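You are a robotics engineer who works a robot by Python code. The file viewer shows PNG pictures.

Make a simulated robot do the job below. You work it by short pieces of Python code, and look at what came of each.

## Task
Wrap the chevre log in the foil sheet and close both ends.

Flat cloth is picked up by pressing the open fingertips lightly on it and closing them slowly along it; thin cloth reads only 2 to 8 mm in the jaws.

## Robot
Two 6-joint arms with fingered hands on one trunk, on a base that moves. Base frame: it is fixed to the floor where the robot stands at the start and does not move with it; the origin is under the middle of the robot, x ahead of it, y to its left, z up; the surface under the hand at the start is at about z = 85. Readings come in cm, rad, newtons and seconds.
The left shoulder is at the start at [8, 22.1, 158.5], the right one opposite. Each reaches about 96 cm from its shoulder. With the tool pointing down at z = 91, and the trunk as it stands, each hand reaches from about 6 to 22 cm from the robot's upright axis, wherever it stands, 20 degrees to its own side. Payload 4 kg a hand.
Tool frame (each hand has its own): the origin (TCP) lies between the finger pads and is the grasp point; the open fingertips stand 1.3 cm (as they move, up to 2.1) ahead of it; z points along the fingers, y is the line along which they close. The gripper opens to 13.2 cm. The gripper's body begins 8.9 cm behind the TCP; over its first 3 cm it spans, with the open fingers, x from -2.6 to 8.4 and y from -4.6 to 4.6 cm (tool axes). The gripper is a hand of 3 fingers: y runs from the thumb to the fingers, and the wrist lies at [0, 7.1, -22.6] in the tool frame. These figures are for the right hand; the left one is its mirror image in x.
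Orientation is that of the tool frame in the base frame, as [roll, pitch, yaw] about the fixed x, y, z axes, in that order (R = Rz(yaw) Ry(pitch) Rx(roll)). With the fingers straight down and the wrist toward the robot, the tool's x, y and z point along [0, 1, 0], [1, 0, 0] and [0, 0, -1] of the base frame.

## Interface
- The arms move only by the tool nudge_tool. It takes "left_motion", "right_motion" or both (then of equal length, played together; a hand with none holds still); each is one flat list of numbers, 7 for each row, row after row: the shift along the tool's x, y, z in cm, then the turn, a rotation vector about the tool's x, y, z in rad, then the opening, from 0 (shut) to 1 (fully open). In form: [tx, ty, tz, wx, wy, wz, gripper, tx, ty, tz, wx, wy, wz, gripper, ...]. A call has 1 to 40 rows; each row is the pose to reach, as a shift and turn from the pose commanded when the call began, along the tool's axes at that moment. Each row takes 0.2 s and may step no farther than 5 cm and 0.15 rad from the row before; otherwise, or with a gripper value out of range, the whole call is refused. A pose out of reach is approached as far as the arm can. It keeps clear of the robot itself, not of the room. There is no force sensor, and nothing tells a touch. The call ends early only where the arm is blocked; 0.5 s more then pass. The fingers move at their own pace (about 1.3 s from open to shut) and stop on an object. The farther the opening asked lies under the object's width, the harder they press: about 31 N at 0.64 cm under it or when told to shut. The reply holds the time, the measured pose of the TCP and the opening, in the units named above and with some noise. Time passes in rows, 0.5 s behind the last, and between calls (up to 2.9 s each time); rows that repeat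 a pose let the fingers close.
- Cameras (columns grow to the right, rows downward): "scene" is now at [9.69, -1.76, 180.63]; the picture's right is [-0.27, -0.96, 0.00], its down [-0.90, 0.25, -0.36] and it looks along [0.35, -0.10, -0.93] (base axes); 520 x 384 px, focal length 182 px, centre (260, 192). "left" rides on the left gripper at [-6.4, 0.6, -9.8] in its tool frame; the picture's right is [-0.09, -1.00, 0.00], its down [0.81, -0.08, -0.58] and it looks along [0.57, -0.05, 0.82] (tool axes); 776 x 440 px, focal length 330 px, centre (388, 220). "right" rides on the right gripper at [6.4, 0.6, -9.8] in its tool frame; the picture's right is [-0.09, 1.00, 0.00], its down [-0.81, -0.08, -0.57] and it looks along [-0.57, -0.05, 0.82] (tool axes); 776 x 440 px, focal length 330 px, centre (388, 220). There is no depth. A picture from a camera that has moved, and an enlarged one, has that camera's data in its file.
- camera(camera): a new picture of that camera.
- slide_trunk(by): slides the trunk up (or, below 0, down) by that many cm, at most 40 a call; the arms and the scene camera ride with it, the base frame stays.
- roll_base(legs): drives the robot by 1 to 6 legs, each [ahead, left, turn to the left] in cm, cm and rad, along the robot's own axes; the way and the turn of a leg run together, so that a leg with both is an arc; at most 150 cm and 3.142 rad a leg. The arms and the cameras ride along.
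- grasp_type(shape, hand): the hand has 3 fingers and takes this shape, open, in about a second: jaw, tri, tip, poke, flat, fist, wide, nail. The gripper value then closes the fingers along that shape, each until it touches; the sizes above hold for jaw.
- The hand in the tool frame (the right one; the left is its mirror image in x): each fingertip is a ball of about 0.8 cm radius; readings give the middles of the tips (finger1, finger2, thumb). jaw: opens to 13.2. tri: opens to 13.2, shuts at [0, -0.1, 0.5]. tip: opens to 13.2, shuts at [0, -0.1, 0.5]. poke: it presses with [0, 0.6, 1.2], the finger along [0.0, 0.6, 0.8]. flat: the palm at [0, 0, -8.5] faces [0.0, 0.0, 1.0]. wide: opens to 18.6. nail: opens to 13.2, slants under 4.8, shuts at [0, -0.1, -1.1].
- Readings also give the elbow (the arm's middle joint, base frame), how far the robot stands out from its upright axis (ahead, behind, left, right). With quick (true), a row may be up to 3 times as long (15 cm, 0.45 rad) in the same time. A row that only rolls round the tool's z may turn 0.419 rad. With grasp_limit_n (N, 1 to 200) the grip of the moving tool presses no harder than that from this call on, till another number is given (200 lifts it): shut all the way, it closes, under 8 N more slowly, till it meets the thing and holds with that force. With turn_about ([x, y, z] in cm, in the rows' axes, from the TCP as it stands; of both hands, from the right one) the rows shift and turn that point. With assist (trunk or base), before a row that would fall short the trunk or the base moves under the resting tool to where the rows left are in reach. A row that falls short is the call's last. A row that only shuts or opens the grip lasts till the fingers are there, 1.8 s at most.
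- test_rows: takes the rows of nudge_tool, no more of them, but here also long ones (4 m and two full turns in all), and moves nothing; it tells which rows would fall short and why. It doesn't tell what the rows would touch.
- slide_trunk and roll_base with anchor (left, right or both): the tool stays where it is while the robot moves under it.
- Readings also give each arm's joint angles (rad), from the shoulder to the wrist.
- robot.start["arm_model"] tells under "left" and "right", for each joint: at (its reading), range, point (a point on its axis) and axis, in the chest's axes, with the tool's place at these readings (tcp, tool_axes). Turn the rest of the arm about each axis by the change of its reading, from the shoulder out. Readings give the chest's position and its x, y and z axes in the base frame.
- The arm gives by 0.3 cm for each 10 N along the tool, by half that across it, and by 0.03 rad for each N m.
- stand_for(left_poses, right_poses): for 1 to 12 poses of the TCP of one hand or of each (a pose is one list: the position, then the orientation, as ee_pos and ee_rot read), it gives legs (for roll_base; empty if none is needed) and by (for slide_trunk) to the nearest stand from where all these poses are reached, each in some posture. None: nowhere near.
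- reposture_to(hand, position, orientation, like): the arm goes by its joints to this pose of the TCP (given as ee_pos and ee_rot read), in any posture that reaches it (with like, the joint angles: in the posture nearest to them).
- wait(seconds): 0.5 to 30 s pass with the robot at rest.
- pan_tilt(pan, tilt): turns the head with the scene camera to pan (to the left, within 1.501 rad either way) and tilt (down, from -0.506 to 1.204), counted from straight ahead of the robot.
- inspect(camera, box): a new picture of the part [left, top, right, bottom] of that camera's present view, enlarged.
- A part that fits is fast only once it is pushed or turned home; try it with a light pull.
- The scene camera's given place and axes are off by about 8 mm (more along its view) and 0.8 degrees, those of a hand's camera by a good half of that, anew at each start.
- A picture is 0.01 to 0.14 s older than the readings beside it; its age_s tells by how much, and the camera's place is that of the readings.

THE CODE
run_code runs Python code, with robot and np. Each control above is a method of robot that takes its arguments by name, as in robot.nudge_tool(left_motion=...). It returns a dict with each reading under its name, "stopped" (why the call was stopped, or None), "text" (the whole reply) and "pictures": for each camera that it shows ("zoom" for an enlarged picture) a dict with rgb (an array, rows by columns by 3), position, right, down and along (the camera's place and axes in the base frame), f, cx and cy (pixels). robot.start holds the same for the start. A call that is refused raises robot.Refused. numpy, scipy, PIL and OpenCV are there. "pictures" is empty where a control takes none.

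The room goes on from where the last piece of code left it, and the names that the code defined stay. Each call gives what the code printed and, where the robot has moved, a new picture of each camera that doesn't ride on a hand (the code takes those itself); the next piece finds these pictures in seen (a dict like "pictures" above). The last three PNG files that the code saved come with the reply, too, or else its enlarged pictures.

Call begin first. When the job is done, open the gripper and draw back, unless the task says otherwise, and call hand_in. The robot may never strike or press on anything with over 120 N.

Request:
begin()

```text
The code runs in /workdir/runs/start0.
t: 0.0
left_ee_pos: [72.98, 22.1, 105.44]
left_ee_rot: [2.643, 0.0, 1.571]
left_finger_gap: 13.21
left_shape: jaw
left_fingertips: [[-1.23, 7.39, 0.47], [1.19, 7.41, 0.49], [0.04, -7.5, 0.35]]
left_joint angles: [0.0, 0.641, 0.0, 0.99, 0.0, -1.824, 0.0]
left_elbow: [33.45, 22.2, 130.83]
right_ee_pos: [60.88, -30.43, 98.56]
right_ee_rot: [-3.14, -0.001, 1.572]
right_finger_gap: 13.2
right_shape: jaw
right_fingertips: [[1.21, 7.34, 0.46], [-1.17, 7.38, 0.47], [0.02, -7.52, 0.39]]
right_joint angles: [0.14, 0.728, 0.0, 0.609, -0.099, -2.025, -0.152]
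right_elbow: [35.62, -25.7, 133.12]
trunk travel left (down, up): [-83.8, 0.2]
robot x, y, heading: [0.21, 0.04, 0.001]
stands out: [80.7, 29.0, 29.2, 34.9]
chest position: [0.52, 0.0, 158.46]
chest axes: [[1.0, 0.0, -0.0037], [0.0, 1.0, 0.0002], [0.0037, -0.0002, 1.0]]
head pan, tilt: [-0.278, 1.196]
at 0 s; pictures: scene
```

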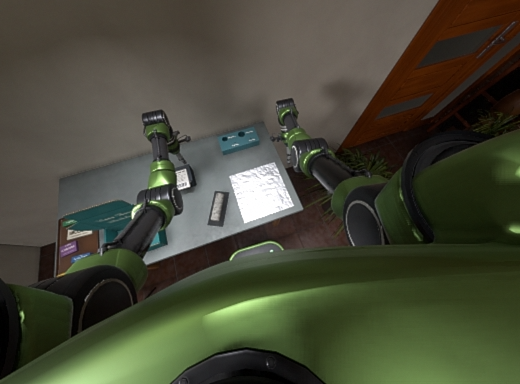

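```python
from PIL import Image
import json
def save(p,name):
    Image.fromarray(np.asarray(p['rgb']).astype(np.uint8)).save(name)
r=robot.inspect(camera='scene',box=[170,110,320,240])
z=r['pictures']['zoom']; save(z,'a.png')
print({k:v for k,v in z.items() if k!='rgb'}, z['rgb'].shape)
for c in ['left','right']:
    r=robot.camera(camera=c); save(r['pictures'][c],c+'.png')
print(r['text'])
print(robot.start.keys())
print(robot.start['arm_model'])
```

```text
{'position': array([  9.69,  -1.76, 180.63]), 'right': array([-2.731e-01, -9.620e-01,  8.000e-04]), 'down': array([-0.8964,  0.2542, -0.3631]), 'along': array([ 0.3491, -0.0999, -0.9317]), 'f': 537.3, 'cx': 304.3, 'cy': 242.2, 'age_s': 0.112} (384, 520, 3)
taken
dict_keys(['stopped', 'text', 't', 'left_ee_pos', 'left_ee_rot', 'left_finger_gap', 'left_shape', 'left_fingertips', 'left_joint angles', 'left_elbow', 'right_ee_pos', 'right_ee_rot', 'right_finger_gap', 'right_shape', 'right_fingertips', 'right_joint angles', 'right_elbow', 'trunk travel left (down, up)', 'robot x, y, heading', 'stands out', 'chest position', 'chest axes', 'head pan, tilt', 'pictures', 'arm_model'])
{'left': {'at': [0.0, 0.64001, 0.0, 0.98873, 0.0, -1.82439, -0.00017], 'range': [[-1.8675, 1.8675], [-1.15192, 2.16421], [0.0, 0.0], [0.03491, 2.56563], [-2.86234, 2.86234], [-2.00713, 2.00713], [-3.00197, 3.00197]], 'point': [[7.38, 22.12, 10.4], [7.42, 22.12, 0.04], [14.17, 22.12, -8.96], [32.96, 22.11, -27.68], [44.11, 22.11, -30.8], [67.33, 22.11, -29.37], [65.99, 22.11, -36.24]], 'axis': [[-0.0037, 0.0002, 1.0], [0.0, -1.0, 0.0002], [0.0, 0.0, 0.0], [0.0, -1.0, 0.0002], [-0.9981, 0.0, -0.0615], [0.0, -1.0, 0.0002], [0.1908, 0.0002, 0.9816]], 'slides': [False, False, False, False, False, False, False], 'tcp': [72.08, 22.11, -52.53], 'tool_axes':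 [[0.0001, 1.0, -0.0002], [0.8746, 0.0, 0.4848], [0.4848, -0.0002, -0.8746]]}, 'right': {'at': [0.13963, 0.7271, 0.0, 0.6086, -0.09948, -2.02476, -0.15115], 'range': [[-1.8675, 1.8675], [-1.15192, 2.16421], [0.0, 0.0], [0.03491, 2.56563], [-2.86234, 2.86234], [-2.00713, 2.00713], [-3.00197, 3.00197]], 'point': [[7.38, -22.04, 10.41], [7.42, -22.04, 0.05], [14.86, -23.09, -8.33], [35.0, -25.92, -25.34], [44.69, -27.28, -31.55], [67.11, -30.43, -36.88], [62.64, -30.43, -42.27]], 'axis': [[0.0037, -0.0002, -1.0], [-0.1392, -0.9903, -0.0003], [0.0, 0.0, 0.0], [-0.1392, -0.9903, -0.0003], [0.9639, -0.1355, -0.2293], [-0.116, -0.9886, 0.0964], [-0.6382, -0.0002, -0.7699]], 'slides': [False, False, False, False, False, False, False], 'tcp': [60.17, -30.43, -59.48], 'tool_axes': [[0.0001, 1.0, -0.0003], [1.0, -0.0001, 0.006], [0.006, -0.0003, -1.0]]}}
at 0 s; pictures: a.png, left.png, right.png
```

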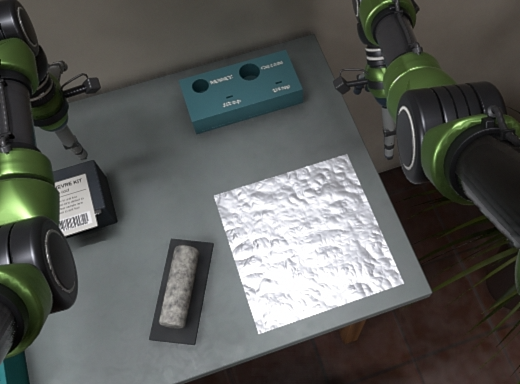

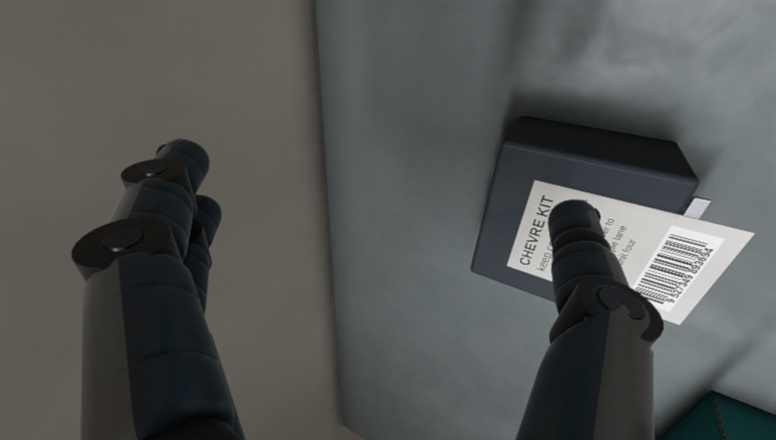

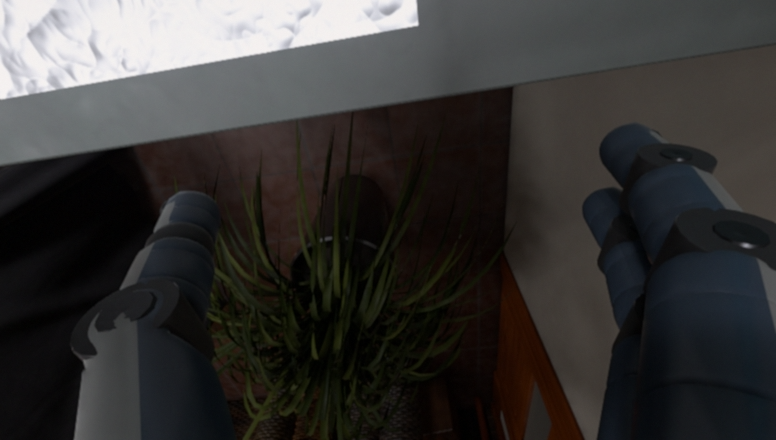

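```python
from scipy.spatial.transform import Rotation as Rot
def ray(p,u,v):
    d=np.array(p['along'])+np.array(p['right'])*(u-p['cx'])/p['f']+np.array(p['down'])*(v-p['cy'])/p['f']
    return np.array(p['position']),d/np.linalg.norm(d)
def onz(p,u,v,z=85.):
    o,d=ray(p,u,v); return o+d*(z-o[2])/d[2]
def proj(p,X):
    d=np.array(X)-np.array(p['position']); a=d@np.array(p['along'])
    return np.array([p['cx']+p['f']*(d@np.array(p['right']))/a,p['cy']+p['f']*(d@np.array(p['down']))/a])
np.set_printoptions(precision=2,suppress=True,linewidth=160)
for n,(u,v) in dict(f1=(214,195),f2=(348,154),f3=(404,283),f4=(259,334),s1=(171,238),s2=(213,243),s3=(195,346),s4=(149,340),t1=(431,294),t2=(314,33),t3=(180,383),b1=(195,133),b2=(305,101)).items():
    print(n,onz(z,u,v))
for n,(u,v) in dict(l1=(187,246),l2=(171,327)).items(): print(n,onz(z,u,v,88))
z0=z
r=robot.inspect(camera='scene',box=[195,180,245,235]); z1=r['pictures']['zoom']; save(z1,'a.png')
r=robot.inspect(camera='scene',box=[220,155,305,230]); z2=r['pictures']['zoom']; save(z2,'b.png')
r=robot.inspect(camera='scene',box=[40,140,210,280]); z3=r['pictures']['zoom']; save(z3,'c.png')
```

```text
f1 [60.03  2.43 85.  ]
f2 [ 61.67 -25.87  85.  ]
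f3 [ 32.66 -27.59  85.  ]
f4 [30.76  0.61 85.  ]
s1 [53.32 12.32 85.  ]
s2 [50.12  4.8  85.  ]
s3 [31.78 12.07 85.  ]
s4 [35.07 19.74 85.  ]
t1 [ 29.31 -31.66  85.  ]
t2 [ 93.57 -27.93  85.  ]
t3 [26.21 15.86 85.  ]
b1 [75.09  3.16 85.  ]
b2 [ 76.51 -20.97  85.  ]
l1 [49.58  9.33 88.  ]
l2 [35.48 14.99 88.  ]
at 0 s; pictures: a.png, b.png, c.png
```

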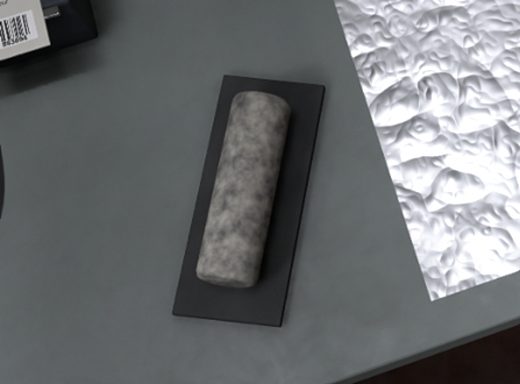

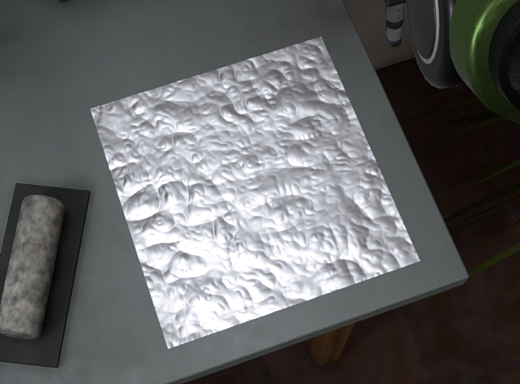

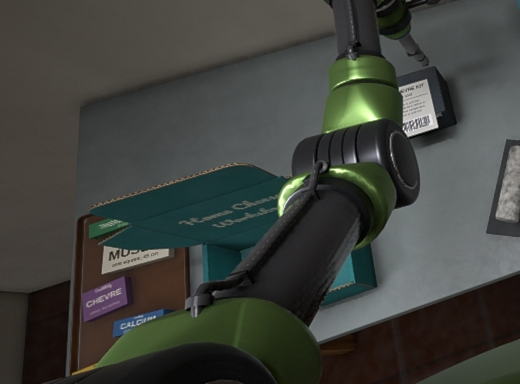

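```python
from scipy.optimize import least_squares
AM=robot.start['arm_model']
state=dict(robot.start)
def upd(r):
    global state
    for k,v in r.items():
        if k!='pictures': state[k]=v
    return r
def fk(h,q,full=False):
    m=AM[h]; R=np.eye(3); t=np.zeros(3); pts=[]
    for i in range(7):
        a=np.array(m['axis'][i]); p=np.array(m['point'][i])
        pts.append(R@p+t)
        if np.linalg.norm(a)<.5: continue
        Ri=Rot.from_rotvec(a/np.linalg.norm(a)*(q[i]-m['at'][i])).as_matrix()
        t=R@(p-Ri@p)+t; R=R@Ri
    C=np.array(state['chest axes']).T; c=np.array(state['chest position'])
    P=C@(R@np.array(m['tcp'])+t)+c; RR=C@R@np.array(m['tool_axes']).T
    if full: return P,RR,[C@p+c for p in pts]
    return P,RR
def eul(e): return Rot.from_euler('xyz',e).as_matrix()
def toeul(R): return Rot.from_matrix(R).as_euler('xyz')
IDX=[0,1,3,4,5,6]
def ik(h,P,R,q0=None,dz=0,dxy=(0,0)):
    rg=np.array(AM[h]['range'])[IDX]
    if q0 is None: q0=state[h+'_joint angles']
    P=np.array(P,float)-np.array([dxy[0],dxy[1],dz])
    def f(x):
        q=np.zeros(7); q[IDX]=x
        p,r=fk(h,q)
        return np.r_[p-P,30*Rot.from_matrix(r@R.T).as_rotvec()]
    x0=np.clip(np.array(q0)[IDX],rg[:,0]+1e-3,rg[:,1]-1e-3)
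    s=least_squares(f,x0,bounds=(rg[:,0],rg[:,1]),max_nfev=60)
    q=np.zeros(7); q[IDX]=s.x
    return q,np.linalg.norm(s.fun)
for h in ['left','right']:
    p,r=fk(h,state[h+'_joint angles']); print(p,toeul(r),state[h+'_ee_pos'],state[h+'_ee_rot'])
R0=np.array([[0,1,0],[1,0,0],[0,0,-1.]]).T
def Rz(d): return Rot.from_euler('z',d,degrees=True).as_matrix()
def Ry(d): return Rot.from_euler('y',d,degrees=True).as_matrix()
def Rx(d): return Rot.from_euler('x',d,degrees=True).as_matrix()
def ori(yaw=0,tilt=0,side=0):
    # yaw: closing line turned left from +x ; tilt>0: fingers point toward +y(tool) side (forward); side>0: fingers point to the left
    return Rz(yaw)@Rx(side)@Ry(-tilt)@R0
for dz in [0,-10,-20]:
  for yaw in [-110,-90,-45,0,45,70,90,135]:
    out=[]
    for h,P in [('left',[42.5,12,88]),('right',[42.5,12,88]),('left',[42,-13,88]),('right',[42,-13,88])]:
        q,e=ik(h,P,ori(yaw,0),dz=dz); out.append(f"{e:.1f} q5={q[5]:.2f} q4={q[4]:.2f} q6={q[6]:.2f}")
    print(dz,yaw,' | '.join(out))
```

```text
[ 72.5   22.12 105.78] [ 2.64 -0.    1.57] [72.98, 22.1, 105.44] [2.643, 0.0, 1.571]
[ 60.53 -30.43  98.81] [ 3.14 -0.    1.57] [60.88, -30.43, 98.56] [-3.14, -0.001, 1.572]
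0 -110 0.0 q5=-1.50 q4=-0.69 q6=-1.34 | 0.0 q5=-0.77 q4=0.47 q6=2.38 | 0.0 q5=-1.55 q4=-0.57 q6=-0.86 | 0.0 q5=-1.15 q4=0.70 q6=1.78
0 -90 0.0 q5=-1.70 q4=-0.62 q6=-1.08 | 0.0 q5=-0.96 q4=0.67 q6=1.94 | 0.2 q5=-1.53 q4=-0.42 q6=-0.54 | 0.0 q5=-1.39 q4=0.71 q6=1.49
0 -45 0.0 q5=-1.98 q4=-0.29 q6=-0.45 | 0.0 q5=-1.41 q4=0.70 q6=1.24 | 1.3 q5=-1.64 q4=0.01 q6=0.01 | 0.0 q5=-1.81 q4=0.54 q6=0.90
0 0 0.1 q5=-2.01 q4=0.17 q6=0.26 | 0.0 q5=-1.58 q4=0.42 q6=0.56 | 0.1 q5=-1.53 q4=0.43 q6=0.56 | 0.4 q5=-2.01 q4=0.15 q6=0.23
0 45 0.0 q5=-1.79 q4=0.55 q6=0.92 | 1.0 q5=-1.65 q4=-0.00 q6=-0.01 | 0.0 q5=-1.39 q4=0.70 q6=1.25 | 0.0 q5=-1.98 q4=-0.30 q6=-0.47
0 70 0.0 q5=-1.58 q4=0.67 q6=1.25 | 0.7 q5=-1.61 q4=-0.25 q6=-0.32 | 0.0 q5=-1.16 q4=0.73 q6=1.62 | 0.0 q5=-1.84 q4=-0.51 q6=-0.83
0 90 0.0 q5=-1.37 q4=0.71 q6=1.51 | 0.0 q5=-1.58 q4=-0.43 q6=-0.58 | 0.0 q5=-0.95 q4=0.66 q6=1.97 | 0.0 q5=-1.69 q4=-0.62 q6=-1.10
0 135 0.0 q5=-0.85 q4=0.52 q6=2.29 | 0.0 q5=-1.40 q4=-0.70 q6=-1.25 | 2.0 q5=-0.64 q4=0.13 q6=3.00 | 0.0 q5=-1.21 q4=-0.71 q6=-1.70
-10 -110 0.0 q5=-1.73 q4=-0.70 q6=-1.54 | 0.0 q5=-1.05 q4=0.37 q6=2.54 | 0.0 q5=-1.90 q4=-0.61 q6=-1.09 | 0.0 q5=-1.38 q4=0.64 q6=1.97
-10 -90 0.0 q5=-1.94 q4=-0.66 q6=-1.27 | 0.0 q5=-1.22 q4=0.57 q6=2.15 | 0.6 q5=-2.01 q4=-0.47 q6=-0.77 | 0.0 q5=-1.61 q4=0.70 q6=1.68
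-10 -45 6.9 q5=-2.01 q4=-0.33 q6=-0.57 | 0.0 q5=-1.68 q4=0.69 q6=1.46 | 2.7 q5=-2.01 q4=0.01 q6=0.01 | 1.5 q5=-2.01 q4=0.60 q6=1.08
-10 0 8.1 q5=-2.01 q4=0.20 q6=0.33 | 0.8 q5=-2.01 q4=0.47 q6=0.78 | 0.4 q5=-2.01 q4=0.48 q6=0.80 | 8.3 q5=-2.01 q4=0.18 q6=0.30
-10 45 1.1 q5=-2.01 q4=0.61 q6=1.10 | 3.0 q5=-2.01 q4=-0.00 q6=-0.01 | 0.0 q5=-1.66 q4=0.69 q6=1.48 | 6.7 q5=-2.01 q4=-0.35 q6=-0.59
-10 70 0.0 q5=-1.81 q4=0.70 q6=1.44 | 2.6 q5=-2.01 q4=-0.28 q6=-0.44 | 0.0 q5=-1.41 q4=0.67 q6=1.84 | 2.5 q5=-2.01 q4=-0.56 q6=-1.01
-10 90 0.0 q5=-1.59 q4=0.70 q6=1.70 | 0.6 q5=-2.01 q4=-0.48 q6=-0.80 | 0.0 q5=-1.21 q4=0.56 q6=2.17 | 0.0 q5=-1.93 q4=-0.67 q6=-1.29
-10 135 0.0 q5=-1.11 q4=0.43 q6=2.44 | 0.0 q5=-1.67 q4=-0.69 q6=-1.48 | 2.7 q5=-0.95 q4=0.12 q6=3.00 | 0.0 q5=-1.44 q4=-0.66 q6=-1.90
-20 -110 0.0 q5=-1.95 q4=-0.76 q6=-1.74 | 0.0 q5=-1.32 q4=0.33 q6=2.65 | 3.5 q5=-2.01 q4=-0.67 q6=-1.28 | 0.0 q5=-1.62 q4=0.63 q6=2.14
-20 -90 3.8 q5=-2.01 q4=-0.72 q6=-1.47 | 0.0 q5=-1.47 q4=0.53 q6=2.30 | 7.9 q5=-2.01 q4=-0.52 q6=-0.92 | 0.0 q5=-1.84 q4=0.73 q6=1.88
-20 -45 13.3 q5=-2.01 q4=-0.38 q6=-0.70 | 0.0 q5=-1.90 q4=0.74 q6=1.66 | 7.3 q5=-1.98 q4=0.01 q6=0.01 | 7.2 q5=-2.01 q4=0.65 q6=1.26
-20 0 14.7 q5=-2.01 q4=0.23 q6=0.41 | 8.0 q5=-2.01 q4=0.53 q6=0.93 | 7.6 q5=-2.01 q4=0.54 q6=0.95 | 16.9 q5=-2.01 q4=0.15 q6=0.22
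-20 45 6.8 q5=-2.01 q4=0.66 q6=1.29 | 7.6 q5=-1.98 q4=-0.00 q6=-0.01 | 0.0 q5=-1.88 q4=0.73 q6=1.67 | 17.2 q5=-2.01 q4=-0.29 q6=-0.43
-20 70 0.6 q5=-2.01 q4=0.76 q6=1.64 | 8.0 q5=-1.94 q4=-0.26 q6=-0.38 | 0.0 q5=-1.63 q4=0.66 q6=2.02 | 8.3 q5=-2.01 q4=-0.62 q6=-1.19
-20 90 0.0 q5=-1.82 q4=0.72 q6=1.90 | 7.9 q5=-2.01 q4=-0.53 q6=-0.95 | 0.0 q5=-1.45 q4=0.52 q6=2.32 | 3.5 q5=-2.01 q4=-0.72 q6=-1.49
-20 135 0.0 q5=-1.38 q4=0.39 q6=2.57 | 0.0 q5=-1.89 q4=-0.73 q6=-1.67 | 3.5 q5=-1.23 q4=0.11 q6=3.00 | 0.0 q5=-1.67 q4=-0.66 q6=-2.08
at 0 s; pictures: none, as the robot has not moved
```

```python
from scipy.spatial.transform import Slerp
cmd={}
def meas(h): return np.array(state[h+'_ee_pos'],float),eul(state[h+'_ee_rot'])
def sync(h,g=None):
    P,R=meas(h); cmd[h]=[P,R,cmd[h][2] if (g is None and h in cmd) else (1.0 if g is None else g)]
sync('left');sync('right')
def interp(start,wps,step=2.5,astep=0.10):
    out=[];P0,Ra,g0=start
    for w in wps:
        P,R,g=w[:3]
        P=P0 if P is None else np.array(P,float); R=Ra if R is None else R; g=g0 if g is None else g
        ang=Rot.from_matrix(Ra.T@R).as_rotvec()
        n=max(1,int(np.ceil(np.linalg.norm(P-P0)/step-1e-6)),int(np.ceil(np.linalg.norm(ang)/astep-1e-6)))
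        if len(w)>3: n=max(n,w[3])
        for i in range(1,n+1):
            s=i/n; out.append([P0+(P-P0)*s,Ra@Rot.from_rotvec(ang*s).as_matrix(),g0+(g-g0)*s])
        P0,Ra,g0=P,R,g
    return out
def torows(h,poses):
    P0,Ra,_=cmd[h]; rows=[]
    for P,R,g in poses:
        rows+=list(Ra.T@(P-P0))+list(Rot.from_matrix(Ra.T@R).as_rotvec())+[float(np.clip(g,0,1))]
    return [float(x) for x in rows]
def report(hs=('left','right')):
    for h in hs:
        P,R=meas(h); e=P-cmd[h][0]; a=Rot.from_matrix(R@cmd[h][1].T).as_rotvec()
        print(f"{h}: P={P} err={e} aerr={np.degrees(a)} gap={state[h+'_finger_gap']} q={np.array(state[h+'_joint angles'])}")
def play(left=None,right=None,quiet=False,**kw):
    seqs={h:list(s) for h,s in (('left',left),('right',right)) if s}
    n=max(len(s) for s in seqs.values())
    for h,s in seqs.items(): s+= [s[-1]]*(n-len(s))
    for i in range(0,n,40):
        args={h+'_motion':torows(h,s[i:i+40]) for h,s in seqs.items()}
        r=upd(robot.nudge_tool(**args,**kw))
        for h,s in seqs.items(): cmd[h]=list(s[i:i+40][-1])
        if r['stopped']:
            print('STOPPED:',r['stopped']); print(r['text']); report(list(seqs)); 
            for h in seqs: sync(h)
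            return False
    if not quiet: report(list(seqs))
    global last; last=r
    return True
def go(left=None,right=None,step=2.5,astep=0.10,**kw):
    return play(interp(cmd['left'],left,step,astep) if left else None, interp(cmd['right'],right,step,astep) if right else None,**kw)
def chk(h,wps,step=2.5):
    q=state[h+'_joint angles']; worst=0; mm=9
    rg=np.array(AM[h]['range'])[IDX]
    for P,R,g in interp(cmd[h],wps,step,0.15):
        q,e=ik(h,P,R,q); worst=max(worst,e)
        mm=min(mm,np.min(np.minimum(q[IDX]-rg[:,0],rg[:,1]-q[IDX])))
    print(h,'worst',round(worst,2),'margin',round(mm,2),'q',q)
    return worst
def cam(c,name=None):
    p=robot.camera(camera=c)['pictures'][c]; save(p,(name or c)+'.png'); return p
def zoom(c,box,name='z'):
    p=robot.inspect(camera=c,box=[int(b) for b in box])['pictures']['zoom']; save(p,name+'.png'); return p
def zoomat(X,half=40,name='z',c='scene'):
    p=robot.camera(camera=c)['pictures'][c]; u,v=proj(p,X); H,W=p['rgb'].shape[:2]
    hv=half*H/W
    u=np.clip(u,half,W-half); v=np.clip(v,hv,H-hv)
    return zoom(c,[u-half,v-hv,u+half,v+hv],name)
wl=[([52,18,112],ori(-22,20),1)]
wr=[([55,-25,108],ori(0,20),1),([48,-12,110],ori(0,20),1)]
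chk('left',wl);chk('right',wr)
print(robot.test_rows(left_motion=torows('left',interp(cmd['left'],wl)))['text'])
print(robot.test_rows(right_motion=torows('right',interp(cmd['right'],wr)))['text'])
```

```text
left worst 9.12 margin 0.0 q [-0.07  0.03  0.    1.88 -0.11 -2.01 -0.38]
right worst 8.17 margin 0.0 q [-0.27 -0.05  0.    1.94  0.1  -2.01  0.32]
left hand would fall short: row 3, 4, 5, 6, 7, 8, 9 (row 3: joint 5 at its end (1 is at the shoulder); short by 1.6 cm and 0.035 rad; no clear posture reaches the last pose from here; it does with the base 0.0 cm ahead and -45.0 to the left; it does with the tool turned by [0.192, -0.471, 0.122] rad about the base axes; with assist the robot looks for a place from which the rows are in reach)
left fingertips at the last pose, as now bent (base frame): [[57.9, 14.2, 114.2], [58.8, 16.4, 114.2], [45.3, 20.6, 109.2]]
right hand would fall short: row 1, 2, 3, 4, 5, 6, 7, 8, 9, 10, 11 (row 1: joint 5 at its end (1 is at the shoulder); short by 2.5 cm and 0.07 rad; no clear posture reaches the last pose from here; it does with the base 42.4 cm ahead and 42.4 to the left; it does with the tool turned by [0.349, -0.367, 0.122] rad about the base axes; with assist the robot looks for a place from which the rows are in reach)
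right fingertips at the last pose, as now bent (base frame): [[54.9, -10.8, 112.2], [54.9, -13.2, 112.2], [40.9, -12.0, 107.2]]
at 0 s; pictures: scene
```

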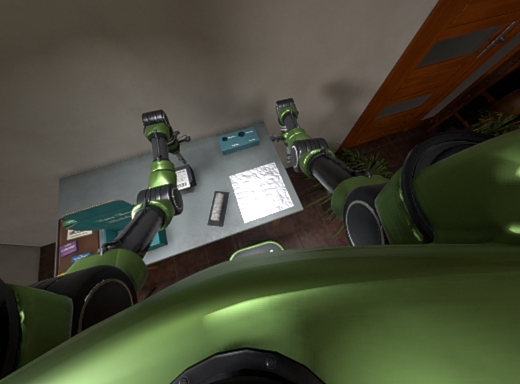

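```python
def tiltrange(h,P,yaw,side=0,rng=range(-60,91,10),dz=0):
    q=np.array([0,.6,0,1,0,-1.5,0.]); ok=[]
    for t in rng:
        best=9
        for q0 in (q,np.array([0,.6,0,1,np.sign(yaw)*.6,-1.5,np.radians(yaw)])):
            qq,e=ik(h,P,ori(yaw,t,side),q0,dz=dz)
            if e<best: best=e;qb=qq
            if e<.1: break
        q=qb
        if best<.1: ok.append(t)
    return ok
for z_ in [87,93,100,108]:
    for x in [30,40,50,60]:
        print(z_,x,'R',tiltrange('right',[x,-13,z_],0,rng=range(-20,91,10)),'L',tiltrange('left',[x,-8,z_],0,rng=range(-20,91,10)))
```

```text
87 30 R [10, 20, 30, 40, 50, 60, 70, 80, 90] L [-20, -10, 0, 10, 20, 30, 40, 50, 60, 70, 80, 90]
87 40 R [0, 10, 20, 30, 40, 50, 60, 70, 80, 90] L [0, 10, 20, 30, 40, 50, 60, 70, 80, 90]
87 50 R [0, 10, 20, 30, 40, 50, 60, 70, 80, 90] L [20, 30, 40, 50, 60, 70, 80]
Traceback (most recent call last):
  File "code5", line 15, in <module>
    print(z_,x,'R',tiltrange('right',[x,-13,z_],0,rng=range(-20,91,10)),'L',tiltrange('left',[x,-8,z_],0,rng=range(-20,91,10)))
                   ~~~~~~~~~^^^^^^^^^^^^^^^^^^^^^^^^^^^^^^^^^^^^^^^^^^^
  File "code5", line 10, in tiltrange
    q=qb
      ^^
UnboundLocalError: cannot access local variable 'qb' where it is not associated with a value
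at 0 s; pictures: none, as the robot has not moved
```

```python
def tiltrange(h,P,yaw,side=0,rng=range(-60,91,10),dz=0):
    q=np.array([0,.6,0,1,0,-1.5,0.]); ok=[]
    for t in rng:
        best=1e9
        for q0 in (q,np.array([0,.6,0,1,np.sign(yaw)*.6,-1.5,np.radians(yaw)])):
            qq,e=ik(h,P,ori(yaw,t,side),q0,dz=dz)
            if e<best: best=e;qb=qq
            if e<.1: break
        q=qb
        if best<.1: ok.append(t)
    return (ok[0],ok[-1],len(ok)) if ok else None
for z_ in [87,93,100,108]:
    for x in [30,40,50,60]:
        print(z_,x,'R',tiltrange('right',[x,-13,z_],0,rng=range(-20,91,10)),'L',tiltrange('left',[x,-8,z_],0,rng=range(-20,91,10)),'R-90',tiltrange('right',[x,-13,z_],-90,rng=range(-40,91,20)),'L90',tiltrange('left',[x,-8,z_],90,rng=range(-40,91,20)))
```

```text
87 30 R (10, 90, 9) L (-20, 90, 12) R-90 (-40, 80, 7) L90 (-40, 40, 5)
87 40 R (0, 90, 10) L (0, 90, 10) R-90 (-40, 60, 6) L90 (-40, 40, 5)
87 50 R (0, 90, 10) L (20, 80, 7) R-90 (-20, 20, 3) L90 (-20, 20, 3)
87 60 R (20, 90, 8) L (50, 60, 2) R-90 None L90 None
93 30 R (20, 90, 8) L (0, 90, 10) R-90 (-40, 80, 7) L90 (-40, 60, 6)
93 40 R (20, 90, 8) L (0, 90, 10) R-90 (-40, 80, 7) L90 (-40, 40, 5)
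93 50 R (10, 90, 9) L (0, 90, 10) R-90 (-40, 60, 6) L90 (-40, 40, 5)
93 60 R (10, 90, 9) L (30, 90, 7) R-90 (-20, 20, 3) L90 (-20, 0, 2)
100 30 R (30, 90, 7) L (20, 90, 8) R-90 (-40, 80, 7) L90 (-40, 60, 6)
100 40 R (30, 90, 7) L (20, 90, 8) R-90 (-40, 80, 7) L90 (-40, 60, 6)
100 50 R (30, 90, 7) L (20, 90, 8) R-90 (-40, 80, 7) L90 (-40, 40, 5)
100 60 R (20, 90, 8) L (10, 90, 9) R-90 (-40, 60, 6) L90 (-40, 20, 4)
108 30 R (40, 90, 6) L (40, 90, 6) R-90 (-20, 40, 4) L90 (-40, 40, 5)
108 40 R (40, 90, 6) L (40, 90, 6) R-90 (-40, 60, 6) L90 (-40, 80, 7)
108 50 R (40, 90, 6) L (40, 90, 6) R-90 (-40, 80, 7) L90 (-40, 60, 6)
108 60 R (40, 90, 6) L (0, 90, 8) R-90 (-40, 80, 7) L90 (-40, 40, 5)
at 0 s; pictures: none, as the robot has not moved
```

```python
wl=[([60,20,106],ori(0,35),1),([38,14,102],ori(-22,35),1)]
wr=[([58,-30,101],ori(0,25),1),([40,-15,102],ori(0,35),1)]
a=chk('left',wl);b=chk('right',wr)
if max(a,b)<0.3:
    go(left=wl,right=wr)
    pl=cam('left');pr=cam('right')
```

```text
left worst 0.0 margin 0.05 q [-0.23 -0.38  0.    2.13 -0.01 -1.84 -0.16]
right worst 1.43 margin 0.0 q [-0.28 -0.33  0.    2.09  0.02 -1.85  0.28]
at 0 s; pictures: none, as the robot has not moved
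```

```python
wr=[([61,-30.4,98.5],ori(0,20),1),([56,-27,101],ori(0,33),1),([40,-15,102],ori(0,35),1)]
b=chk('right',wr)
if b<0.6:
    go(left=wl,right=wr)
    pl=cam('left');pr=cam('right')
```

```text
right worst 0.23 margin 0.0 q [-0.28 -0.33  0.    2.09  0.02 -1.85  0.28]
left: P=[ 70.49  21.75 105.63] err=[32.49  7.75  3.63] aerr=[ 0.82  5.43 21.93] gap=13.21 q=[-0.01  0.55  0.    1.15  0.01 -1.88  0.01]
right: P=[ 61.04 -30.55  98.54] err=[ 21.04 -15.55  -3.46] aerr=[ 0.16 34.16  0.06] gap=13.2 q=[ 0.14  0.71  0.    0.64 -0.1  -2.02 -0.15]
at 2 s; pictures: scene, left.png, right.png
```

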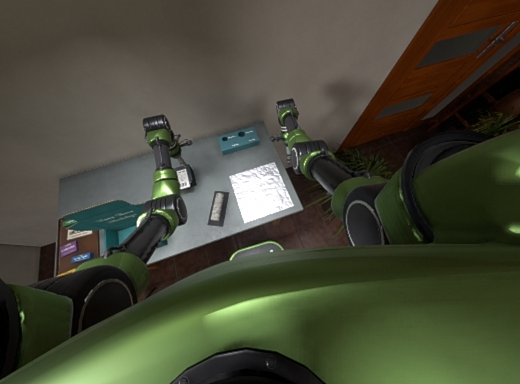

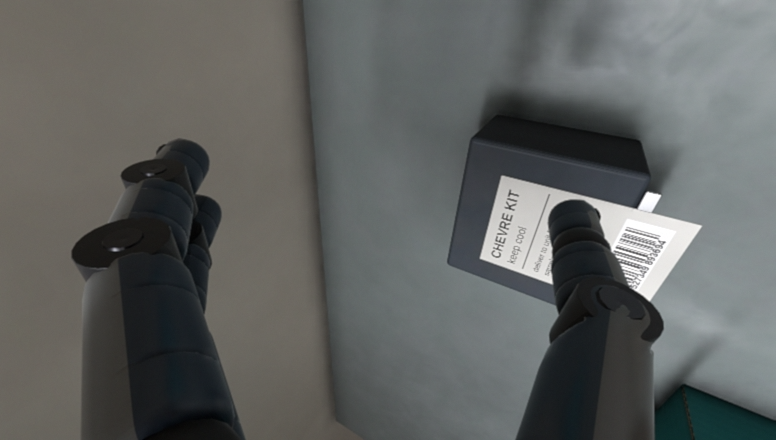

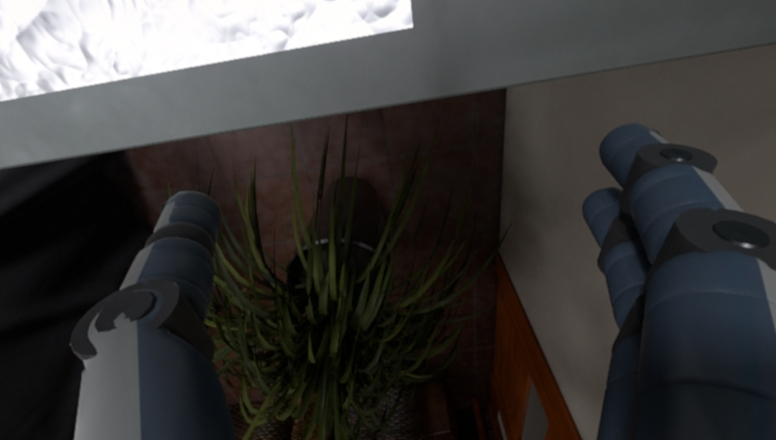

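```python
print(last['text']); print(last.keys())
```

```text
t: 1.8
left_ee_pos: [70.49, 21.75, 105.63]
left_ee_rot: [2.626, 0.004, 1.57]
left_finger_gap: 13.21
left_shape: jaw
left_fingertips: [[-1.23, 7.39, 0.47], [1.19, 7.41, 0.49], [0.04, -7.5, 0.35]]
left_joint angles: [-0.005, 0.545, 0.0, 1.154, 0.005, -1.88, 0.005]
left_elbow: [30.63, 22.06, 128.47]
right_ee_pos: [61.04, -30.55, 98.54]
right_ee_rot: [3.127, -0.003, 1.571]
right_finger_gap: 13.2
right_shape: jaw
right_fingertips: [[1.21, 7.34, 0.46], [-1.17, 7.38, 0.47], [0.02, -7.52, 0.39]]
right_joint angles: [0.141, 0.71, 0.0, 0.642, -0.096, -2.023, -0.154]
right_elbow: [34.98, -26.0, 132.45]
right hand out of reach, approached as far as the arm can: row 1 (row 1: joint 5 at its end (1 is at the shoulder); short by 0.1 cm and 0.07 rad)
left joints allow a turn about the tool's z of: [2.967, -2.967]
right joints allow a turn about the tool's z of: [3.142, -2.793]
trunk travel left (down, up): [-83.8, 0.2]
robot x, y, heading: [0.21, 0.04, 0.001]
stands out: [78.3, 29.0, 29.2, 35.0]
chest position: [0.51, 0.0, 158.46]
chest axes: [[1.0, 0.0, -0.0036], [0.0, 1.0, 0.0003], [0.0036, -0.0003, 1.0]]
head pan, tilt: [-0.278, 1.196]
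dict_keys(['stopped', 'text', 't', 'left_ee_pos', 'left_ee_rot', 'left_finger_gap', 'left_shape', 'left_fingertips', 'left_joint angles', 'left_elbow', 'right_ee_pos', 'right_ee_rot', 'right_finger_gap', 'right_shape', 'right_fingertips', 'right_joint angles', 'right_elbow', 'right hand out of reach, approached as far as the arm can', "left joints allow a turn about the tool's z of", "right joints allow a turn about the tool's z of", 'trunk travel left (down, up)', 'robot x, y, heading', 'stands out', 'chest position', 'chest axes', 'head pan, tilt', 'pictures'])
at 2 s; pictures: none, as the robot has not moved
```

```python
def play(left=None,right=None,quiet=False,**kw):
    global last
    seqs={h:list(s) for h,s in (('left',left),('right',right)) if s}
    n=max(len(s) for s in seqs.values())
    for h,s in seqs.items(): s+= [s[-1]]*(n-len(s))
    for i in range(0,n,40):
        args={h+'_motion':torows(h,s[i:i+40]) for h,s in seqs.items()}
        r=upd(robot.nudge_tool(**args,**kw)); last=r
        for h,s in seqs.items(): cmd[h]=list(s[i:i+40][-1])
        odd=[f"{k}: {v}" for k,v in r.items() if ('reach' in k or 'block' in k or 'short' in k)]
        if r['stopped'] or odd:
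            print('STOPPED:',r['stopped'],odd); report(list(seqs))
            for h in seqs: sync(h)
            return False
    if not quiet: report(list(seqs))
    return True
def test(left=None,right=None,step=2.5,astep=.1):
    ok=True
    for h,w in (('left',left),('right',right)):
        if w:
            s=interp(cmd[h],w,step,astep)
            if len(s)>40: s=[s[int(i)] for i in np.linspace(0,len(s)-1,40)]
            t=robot.test_rows(**{h+'_motion':torows(h,s)})['text']
            if 'fall short' in t: ok=False; print(t)
    return ok
sync('left');sync('right')
wr=[([63,-30,96.5],ori(0,8),1),([63,-28,97],ori(0,25),1),([56,-25,101],ori(0,35),1),([40,-15,102],ori(0,35),1)]
chk('right',wr)
if test(wl,wr):
    go(left=wl,right=wr)
    pl=cam('left');pr=cam('right')
```

```text
right worst 0.0 margin 0.09 q [-0.28 -0.33  0.    2.09  0.02 -1.85  0.28]
left: P=[ 37.96  13.93 101.9 ] err=[-0.04 -0.07 -0.1 ] aerr=[ 0.36 -0.5   0.35] gap=13.21 q=[-0.24 -0.38  0.    2.12 -0.02 -1.82 -0.14]
right: P=[ 39.78 -14.87 101.73] err=[-0.22  0.13 -0.27] aerr=[-0.4   0.19 -0.28] gap=13.2 q=[-0.29 -0.34  0.    2.09  0.02 -1.84  0.29]
at 7 s; pictures: scene, left.png, right.png
```

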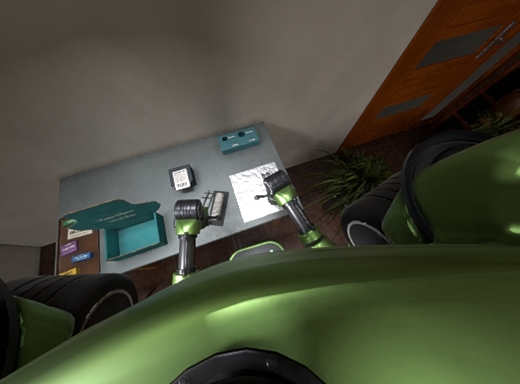

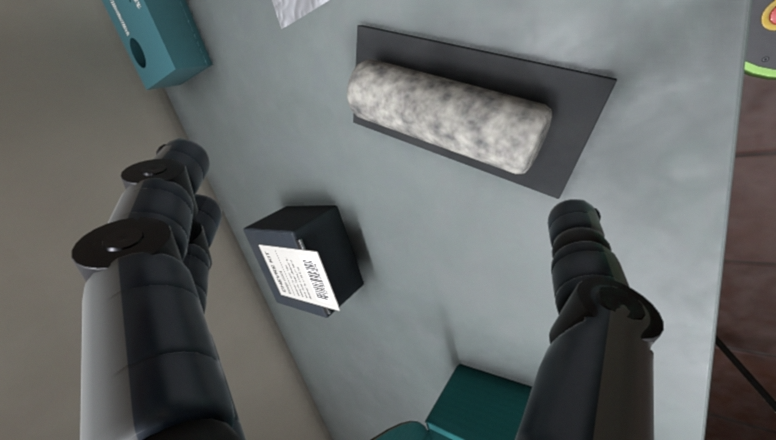

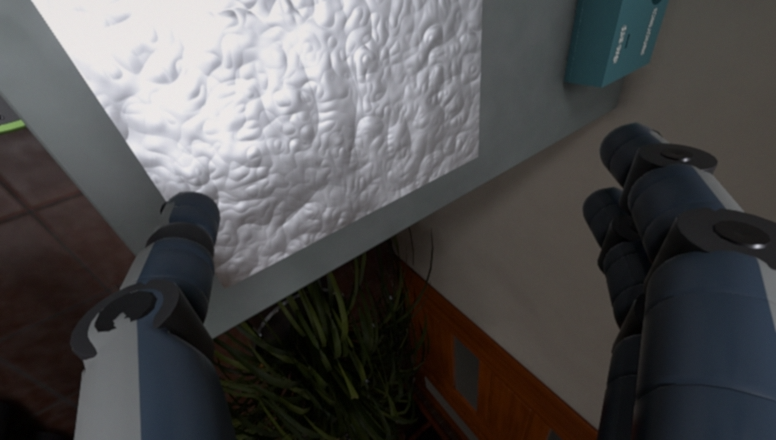

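```python
def tri(*obs):
    A=np.zeros((3,3));b=np.zeros(3)
    rs=[ray(*o) for o in obs]
    for o,d in rs:
        M=np.eye(3)-np.outer(d,d);A+=M;b+=M@o
    X=np.linalg.solve(A,b)
    return X,[round(float(np.linalg.norm(np.cross(X-o,d))),2) for o,d in rs]
print('f2',tri((z0,348,154),(pr,479,156)),onz(pr,479,156))
print('f1',tri((z0,214,195),(pl,282,28)),onz(pl,282,28))
for n,a,b in [('s1',(171,238),(354,122)),('s2',(213,243),(358,25)),('s3',(195,346),(616,78)),('s4',(149,340),(559,198))]:
    print(n,tri((z0,*a),(pl,*b)),onz(pl,*b,85.5))
for u,v in [(748,0),(700,430)]: print('edge',onz(pl,u,v))
for u,v in [(0,100),(130,262),(215,340),(390,237),(620,112),(225,286),(33,0),(482,0)]: print('edge/foil',onz(pr,u,v))
pl0,pr0=pl,pr
# second view
wl=[([42,8,101],ori(20,25),1)]
wr=[([36,-22,100],ori(-30,30),1)]
if test(wl,wr):
    go(left=wl,right=wr); pl=cam('left');pr=cam('right')
```

```text
f2 (array([ 60.64, -24.94,  87.42]), [0.42, 0.42]) [ 63.74 -26.37  85.  ]
f1 (array([59.86,  2.65, 85.62]), [0.28, 0.28]) [60.81  2.7  85.  ]
s1 (array([52.39, 12.25, 87.12]), [0.25, 0.25]) [53.96 12.69 85.5 ]
s2 (array([49.74,  4.99, 86.45]), [0.35, 0.35]) [50.78  5.07 85.5 ]
s3 (array([33.38, 13.25, 77.96]), [0.17, 0.17]) [32.77 12.58 85.5 ]
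s4 (array([35.2 , 19.58, 86.55]), [0.54, 0.54]) [35.94 20.25 85.5 ]
edge [27.74 10.1  85.  ]
edge [26.36 40.04 85.  ]
edge/foil [ 28.12 -11.37  85.  ]
edge/foil [ 28.48 -22.57  85.  ]
edge/foil [ 30.18 -33.21  85.  ]
edge/foil [ 49.87 -31.66  85.  ]
edge/foil [ 98.92 -29.95  85.  ]
edge/foil [ 32.96 -28.05  85.  ]
edge/foil [31.58 -7.51 85.  ]
edge/foil [ 62.57 -10.38  85.  ]
left: P=[ 42.01   7.93 100.96] err=[ 0.01 -0.07 -0.04] aerr=[0.27 0.08 0.24] gap=13.21 q=[-0.46 -0.09  0.    1.87  0.2  -1.96  0.87]
right: P=[ 35.81 -22.03  99.82] err=[-0.19 -0.03 -0.18] aerr=[-0.04  0.16  0.16] gap=13.2 q=[-0.12 -0.4   0.    2.09  0.1  -1.84  0.66]
at 9 s; pictures: scene, left.png, right.png
```

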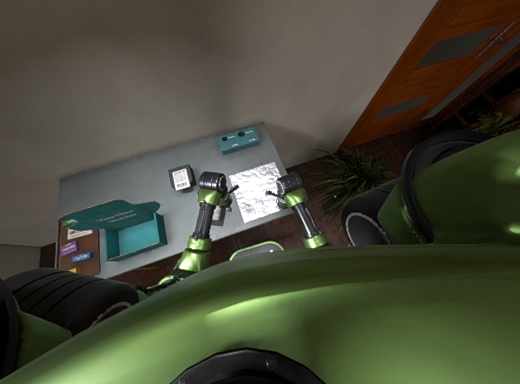

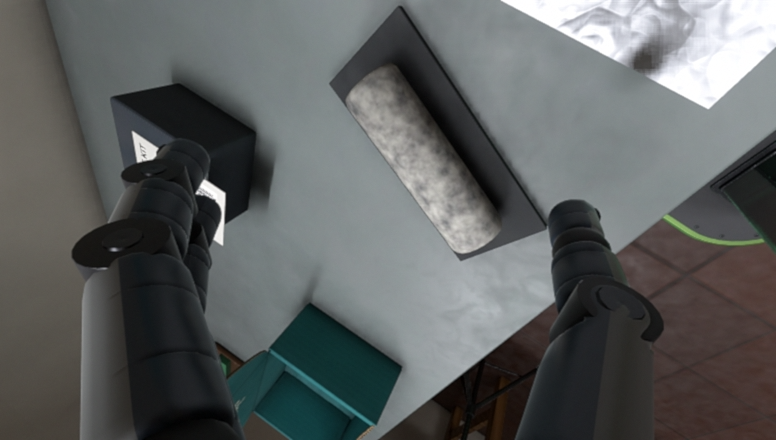

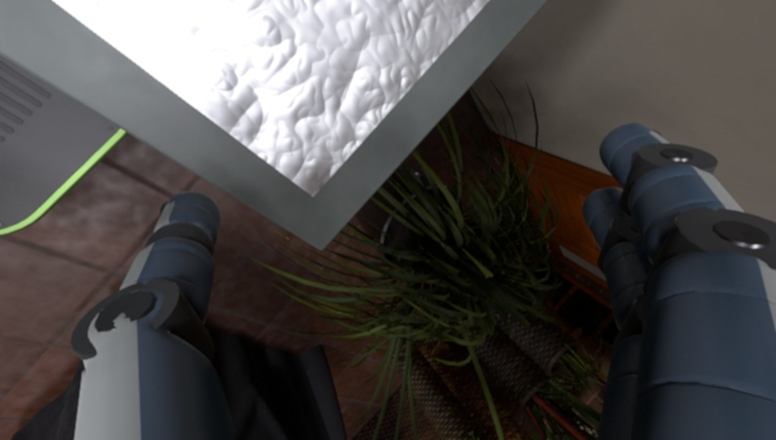

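```python
pl1,pr1=pl,pr
print('s1',tri((pl0,354,122),(pl1,330,85)),onz(pl1,330,85,85.6))
print('s2',tri((pl0,358,25),(pl1,400,6)),onz(pl1,400,6,85.6))
print('s3',tri((pl0,616,78),(pl1,548,227)),onz(pl1,548,227,85.6))
print('s4',tri((pl0,559,198),(pl1,461,260)),onz(pl1,461,260,85.6))
print('f4',tri((z0,259,334),(pl1,709,108)),onz(pl1,709,108))
print('f3',tri((z0,404,283),(pr1,313,196)),tri((pr0,225,286),(pr1,313,196)),onz(pr1,313,196))
print('t1',tri((z0,431,294),(pr1,322,249)),onz(pr1,322,249))
for u,v in [(0,55),(160,152),(545,0),(430,130)]: print(onz(pr1,u,v))
for u,v in [(776,118),(620,252),(380,440)]: print(onz(pl1,u,v))
# log: silhouette lines
def plane(p,a,b):
    o,d1=ray(p,*a);_,d2=ray(p,*b);n=np.cross(d1,d2);return o,n/np.linalg.norm(n)
sil=[plane(pl0,(372,62),(545,103)),plane(pl0,(358,118),(520,173)),plane(pl1,(397,68),(500,225)),plane(pl1,(347,103),(453,250)),plane(z1,(234,98),(196,272)),plane(z1,(291,110),(259,283))]
def f(x):
    A=np.array([x[0],x[1],x[4]]);B=np.array([x[2],x[3],x[4]])
    return [abs((X-o)@n)-x[5] for o,n in sil[:4] for X in (A,B)]+[A[0]-49,B[0]-37]
s=least_squares(f,[49,9.5,37,14.5,88,2.3]);print(s.x,s.fun)
zc=s.x[4]
print(onz(pl1,367,80,zc),onz(pl1,477,240,zc),onz(pl0,355,88,zc),onz(pl0,537,138,zc))
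```

```text
s1 (array([53.2 , 12.6 , 86.32]), [0.01, 0.01]) [53.58 12.96 85.6 ]
s2 (array([50.17,  5.19, 86.22]), [0.03, 0.03]) [50.38  5.28 85.6 ]
s3 (array([32.72, 12.51, 85.94]), [0.03, 0.03]) [32.58 12.65 85.6 ]
s4 (array([35.84, 20.05, 85.93]), [0.02, 0.02]) [35.76 20.29 85.6 ]
f4 (array([30.94,  1.03, 84.21]), [0.4, 0.4]) [31.24  1.4  85.  ]
f3 (array([ 32.86, -27.79,  85.2 ]), [0.33, 0.33]) (array([ 32.93, -28.77,  84.07]), [0.03, 0.03]) [ 33.05 -28.21  85.  ]
t1 (array([ 29.68, -31.99,  85.29]), [0.56, 0.56]) [ 29.97 -32.73  85.  ]
[ 28.44 -11.29  85.  ]
[ 28.92 -18.51  85.  ]
[ 59.76 -30.78  85.  ]
[ 44.45 -31.9   85.  ]
[28.48  0.3  85.  ]
[27.34 11.37 85.  ]
[24.27 65.53 85.  ]
[48.99 10.12 37.01 15.14 88.3   2.12] [-0.06  0.18  0.17 -0.03  0.1  -0.22 -0.14  0.01 -0.01  0.01]
[49.62  9.73 88.3 ] [36.48 15.58 88.3 ] [50.29  9.73 88.3 ] [36.53 15.05 88.3 ]
at 9 s; pictures: none, as the robot has not moved
```

```python
ps=cam('scene')
zb=zoom('scene',[220,130,400,270],'a')
for zz in (10,20,30): print(zz,onz(pr1,0,233,zz),onz(pr1,125,130,zz),onz(pl1,666,216,zz),onz(pl1,740,244,zz))
print(tri((pr1,125,130),(ps,255,241)))
print('leg',onz(z0,352,335,0),onz(z0,352,335,50))
print('pot',onz(pr1,415,200,30),onz(ps,355,172,30))
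```

```text
10 [-27.56 -21.74  10.  ] [  8.6  -24.17  10.  ] [-12.55  27.71  10.  ] [-29.89  23.68  10.  ]
20 [-21.2  -20.97  20.  ] [ 11.3  -23.15  20.  ] [-7.2  25.01 20.  ] [-22.8   21.39  20.  ]
30 [-14.84 -20.2   30.  ] [ 13.99 -22.13  30.  ] [-1.85 22.31 30.  ] [-15.72  19.09  30.  ]
(array([ 23.59, -10.02,  72.57]), [8.0, 8.0])
leg [ 40.58 -27.45   0.  ] [ 32.03 -20.34  50.  ]
pot [ 49.19 -89.14  30.  ] [  61.22 -108.35   30.  ]
at 9 s; pictures: scene.png, a.png
```

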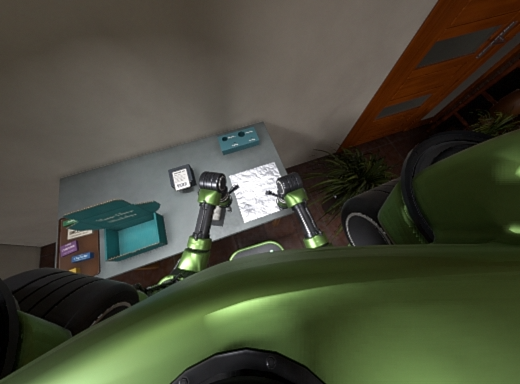

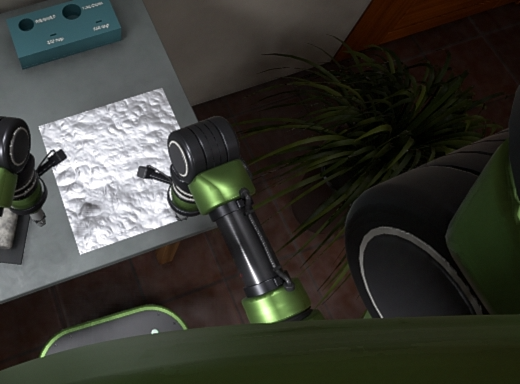

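```python
r=upd(robot.roll_base(legs=[[-4,-14,0.057]])); print(r['text'])
sync('left');sync('right')
upd(robot.pan_tilt(pan=0,tilt=1.15))
ps=cam('scene'); pl=cam('left'); pr=cam('right')
```

```text
t: 11.2
left_ee_pos: [38.0, -3.96, 100.87]
left_ee_rot: [2.706, -0.004, 1.975]
left_finger_gap: 13.21
left_shape: jaw
left_fingertips: [[-1.23, 7.39, 0.47], [1.19, 7.41, 0.49], [0.04, -7.5, 0.35]]
left_joint angles: [-0.459, -0.091, 0.0, 1.874, 0.199, -1.962, 0.869]
left_elbow: [3.54, 7.98, 120.84]
right_ee_pos: [33.38, -34.19, 100.04]
right_ee_rot: [2.618, 0.004, 1.105]
right_finger_gap: 13.2
right_shape: jaw
right_fingertips: [[1.21, 7.34, 0.46], [-1.17, 7.38, 0.47], [0.02, -7.52, 0.39]]
right_joint angles: [-0.117, -0.396, 0.0, 2.096, 0.105, -1.84, 0.66]
right_elbow: [-5.0, -37.53, 122.58]
trunk travel left (down, up): [-83.8, 0.2]
robot x, y, heading: [-3.67, -14.62, 0.057]
stands out: [50.3, 29.0, 31.8, 29.9]
chest position: [-3.33, -14.14, 158.52]
chest axes: [[0.9984, 0.0558, -0.0012], [-0.0558, 0.9984, -0.0006], [0.0012, 0.0007, 1.0]]
head pan, tilt: [-0.276, 1.196]
at 12 s; pictures: scene, scene.png, left.png, right.png
```

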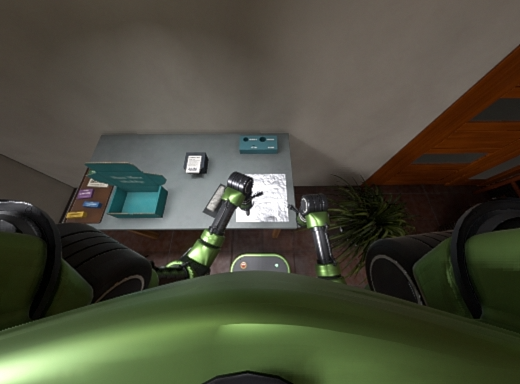

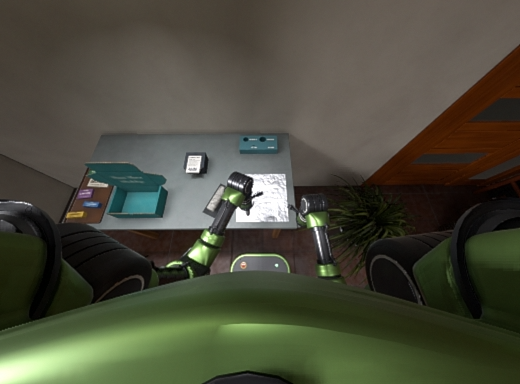

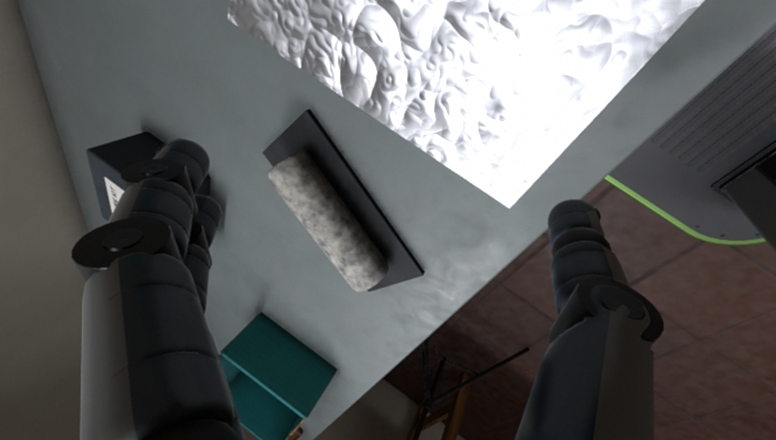

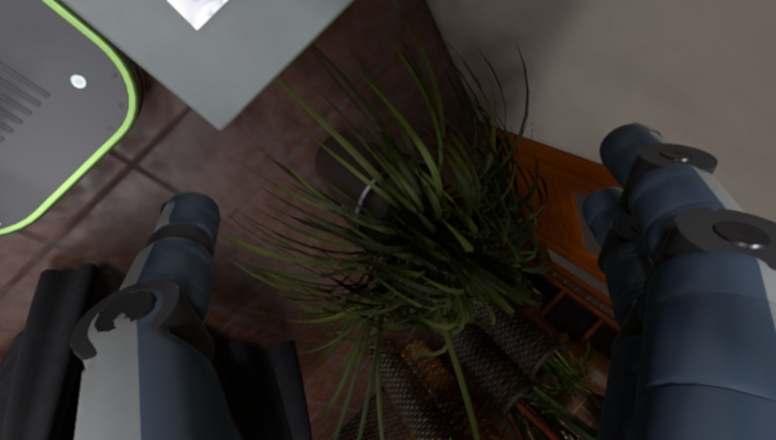

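```python
pl2,pr2=pl,pr
upd(robot.wait(seconds=0.5))
print('f4',tri((pl1,709,108),(pl2,509,208)))
print('f1',tri((pl0,282,28),(pl2,228,18)))
print('s2',tri((pl0,358,25),(pl1,400,6),(pl2,308,110)))
print('s1',tri((pl0,354,122),(pl1,330,85),(pl2,263,152)))
print('s3',tri((pl0,616,78),(pl1,548,227),(pl2,424,273)))
print('f3',tri((pr1,313,196),(pr2,197,30)))
print('t1',tri((pr1,322,249),(pr2,220,129)))
sil=sil[:4]+[plane(pl2,(302,154),(388,262)),plane(pl2,(268,178),(353,288))]
def f(x):
    A=np.array([x[0],x[1],x[4]]);B=np.array([x[2],x[3],x[4]])
    return [abs((X-o)@n)-x[5] for o,n in sil for X in (A,B)]+[A[0]-49,B[0]-37]
s=least_squares(f,[49,9.5,37,14.5,88,2.3]);print(s.x,s.fun)
print(state['left_ee_pos'],state['right_ee_pos'],state['robot x, y, heading'])
```

```text
f4 (array([31.14,  1.4 , 84.65]), [0.04, 0.04])
f1 (array([60.71,  2.71, 85.06]), [0.02, 0.02])
s2 (array([50.45,  5.14, 85.65]), [0.16, 0.16, 0.15])
s1 (array([53.63, 12.71, 85.73]), [0.1, 0.22, 0.16])
s3 (array([32.64, 12.57, 85.5 ]), [0.13, 0.13, 0.14])
f3 (array([ 33.05, -28.1 ,  85.17]), [0.01, 0.01])
t1 (array([ 29.93, -32.67,  85.06]), [0.05, 0.05])
[48.98 10.46 37.02 15.36 87.65  2.16] [ 0.07  0.21  0.1  -0.01  0.09 -0.32 -0.08  0.14 -0.25  0.22 -0.11 -0.06 -0.02  0.02]
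[38.01, -4.12, 100.92] [33.51, -34.16, 100.03] [-3.67, -14.62, 0.057]
at 13 s; pictures: scene
```

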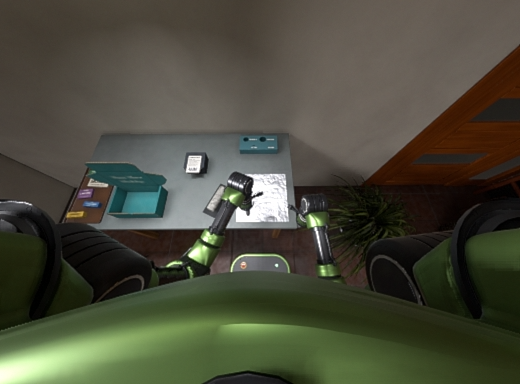

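```python
YAW=3.4; O=np.array([28.8,-13.54,0]); RT=Rz(YAW)
def T(u,v,z): return O+RT@np.array([u,v,0.])+np.array([0,0,85.+z])
def Ti(X): 
    a=RT.T@(np.array(X)-O); a[2]-=85; return a
def ot(yaw=0,tilt=0,side=0): return ori(yaw+YAW,tilt,side)
def tips(h):
    P,R=meas(h); return np.array([Ti(P+R@np.array(t)) for t in state[h+'_fingertips']])
def report(hs=('left','right')):
    for h in hs:
        P,R=meas(h); e=RT.T@(P-cmd[h][0]); a=RT.T@Rot.from_matrix(R@cmd[h][1].T).as_rotvec()
        print(f"{h}: T={Ti(P)} err={e} aerr={np.degrees(a)} gap={state[h+'_finger_gap']} tips={np.round(tips(h),2).tolist()}")
sync('left');sync('right')
wl=[(T(9,11.5,10),ot(0,20),0.3),(T(9,11.5,4),ot(0,10),0)]
wr=[(T(9,-11.5,10),ot(0,20),0.3),(T(9,-11.5,4),ot(0,10),0)]
if test(wl,wr):
    go(left=wl,right=wr); go(left=[(None,None,0,4)],right=[(None,None,0,4)])
    print(state['left_fingertips'],state['left_joint angles'])
    pl=cam('left');pr=cam('right'); z=zoomat(T(10,0,0),50)
```

```text
left: T=[ 9.06 11.64  4.01] err=[0.06 0.14 0.01] aerr=[-0.17  0.05 -0.07] gap=2.6 tips=[[11.38, 10.43, 3.83], [11.43, 12.82, 3.8], [6.85, 11.64, 3.18]]
right: T=[  8.85 -11.34   3.92] err=[-0.15  0.16 -0.08] aerr=[-0.17 -0.    0.16] gap=0.87 tips=[[10.35, -10.14, 3.56], [10.34, -12.48, 3.63], [7.61, -11.3, 3.25]]
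left: T=[ 9.04 11.63  4.01] err=[0.04 0.13 0.01] aerr=[-0.17  0.05 -0.07] gap=0.01 tips=[[9.16, 10.44, 3.75], [9.22, 12.9, 3.74], [9.18, 11.66, 4.11]]
right: T=[  8.85 -11.34   3.94] err=[-0.15  0.16 -0.06] aerr=[-0.17 -0.    0.16] gap=0.0 tips=[[8.9, -10.2, 3.76], [8.91, -12.55, 3.74], [9.06, -11.33, 4.12]]
[[-1.19, 0.08, 0.28], [1.27, 0.13, 0.29], [0.03, 0.16, -0.07]] [-0.307, 0.023, 0.0, 1.407, 0.164, -1.929, 0.326]
at 17 s; pictures: scene, left.png, right.png, z.png
```

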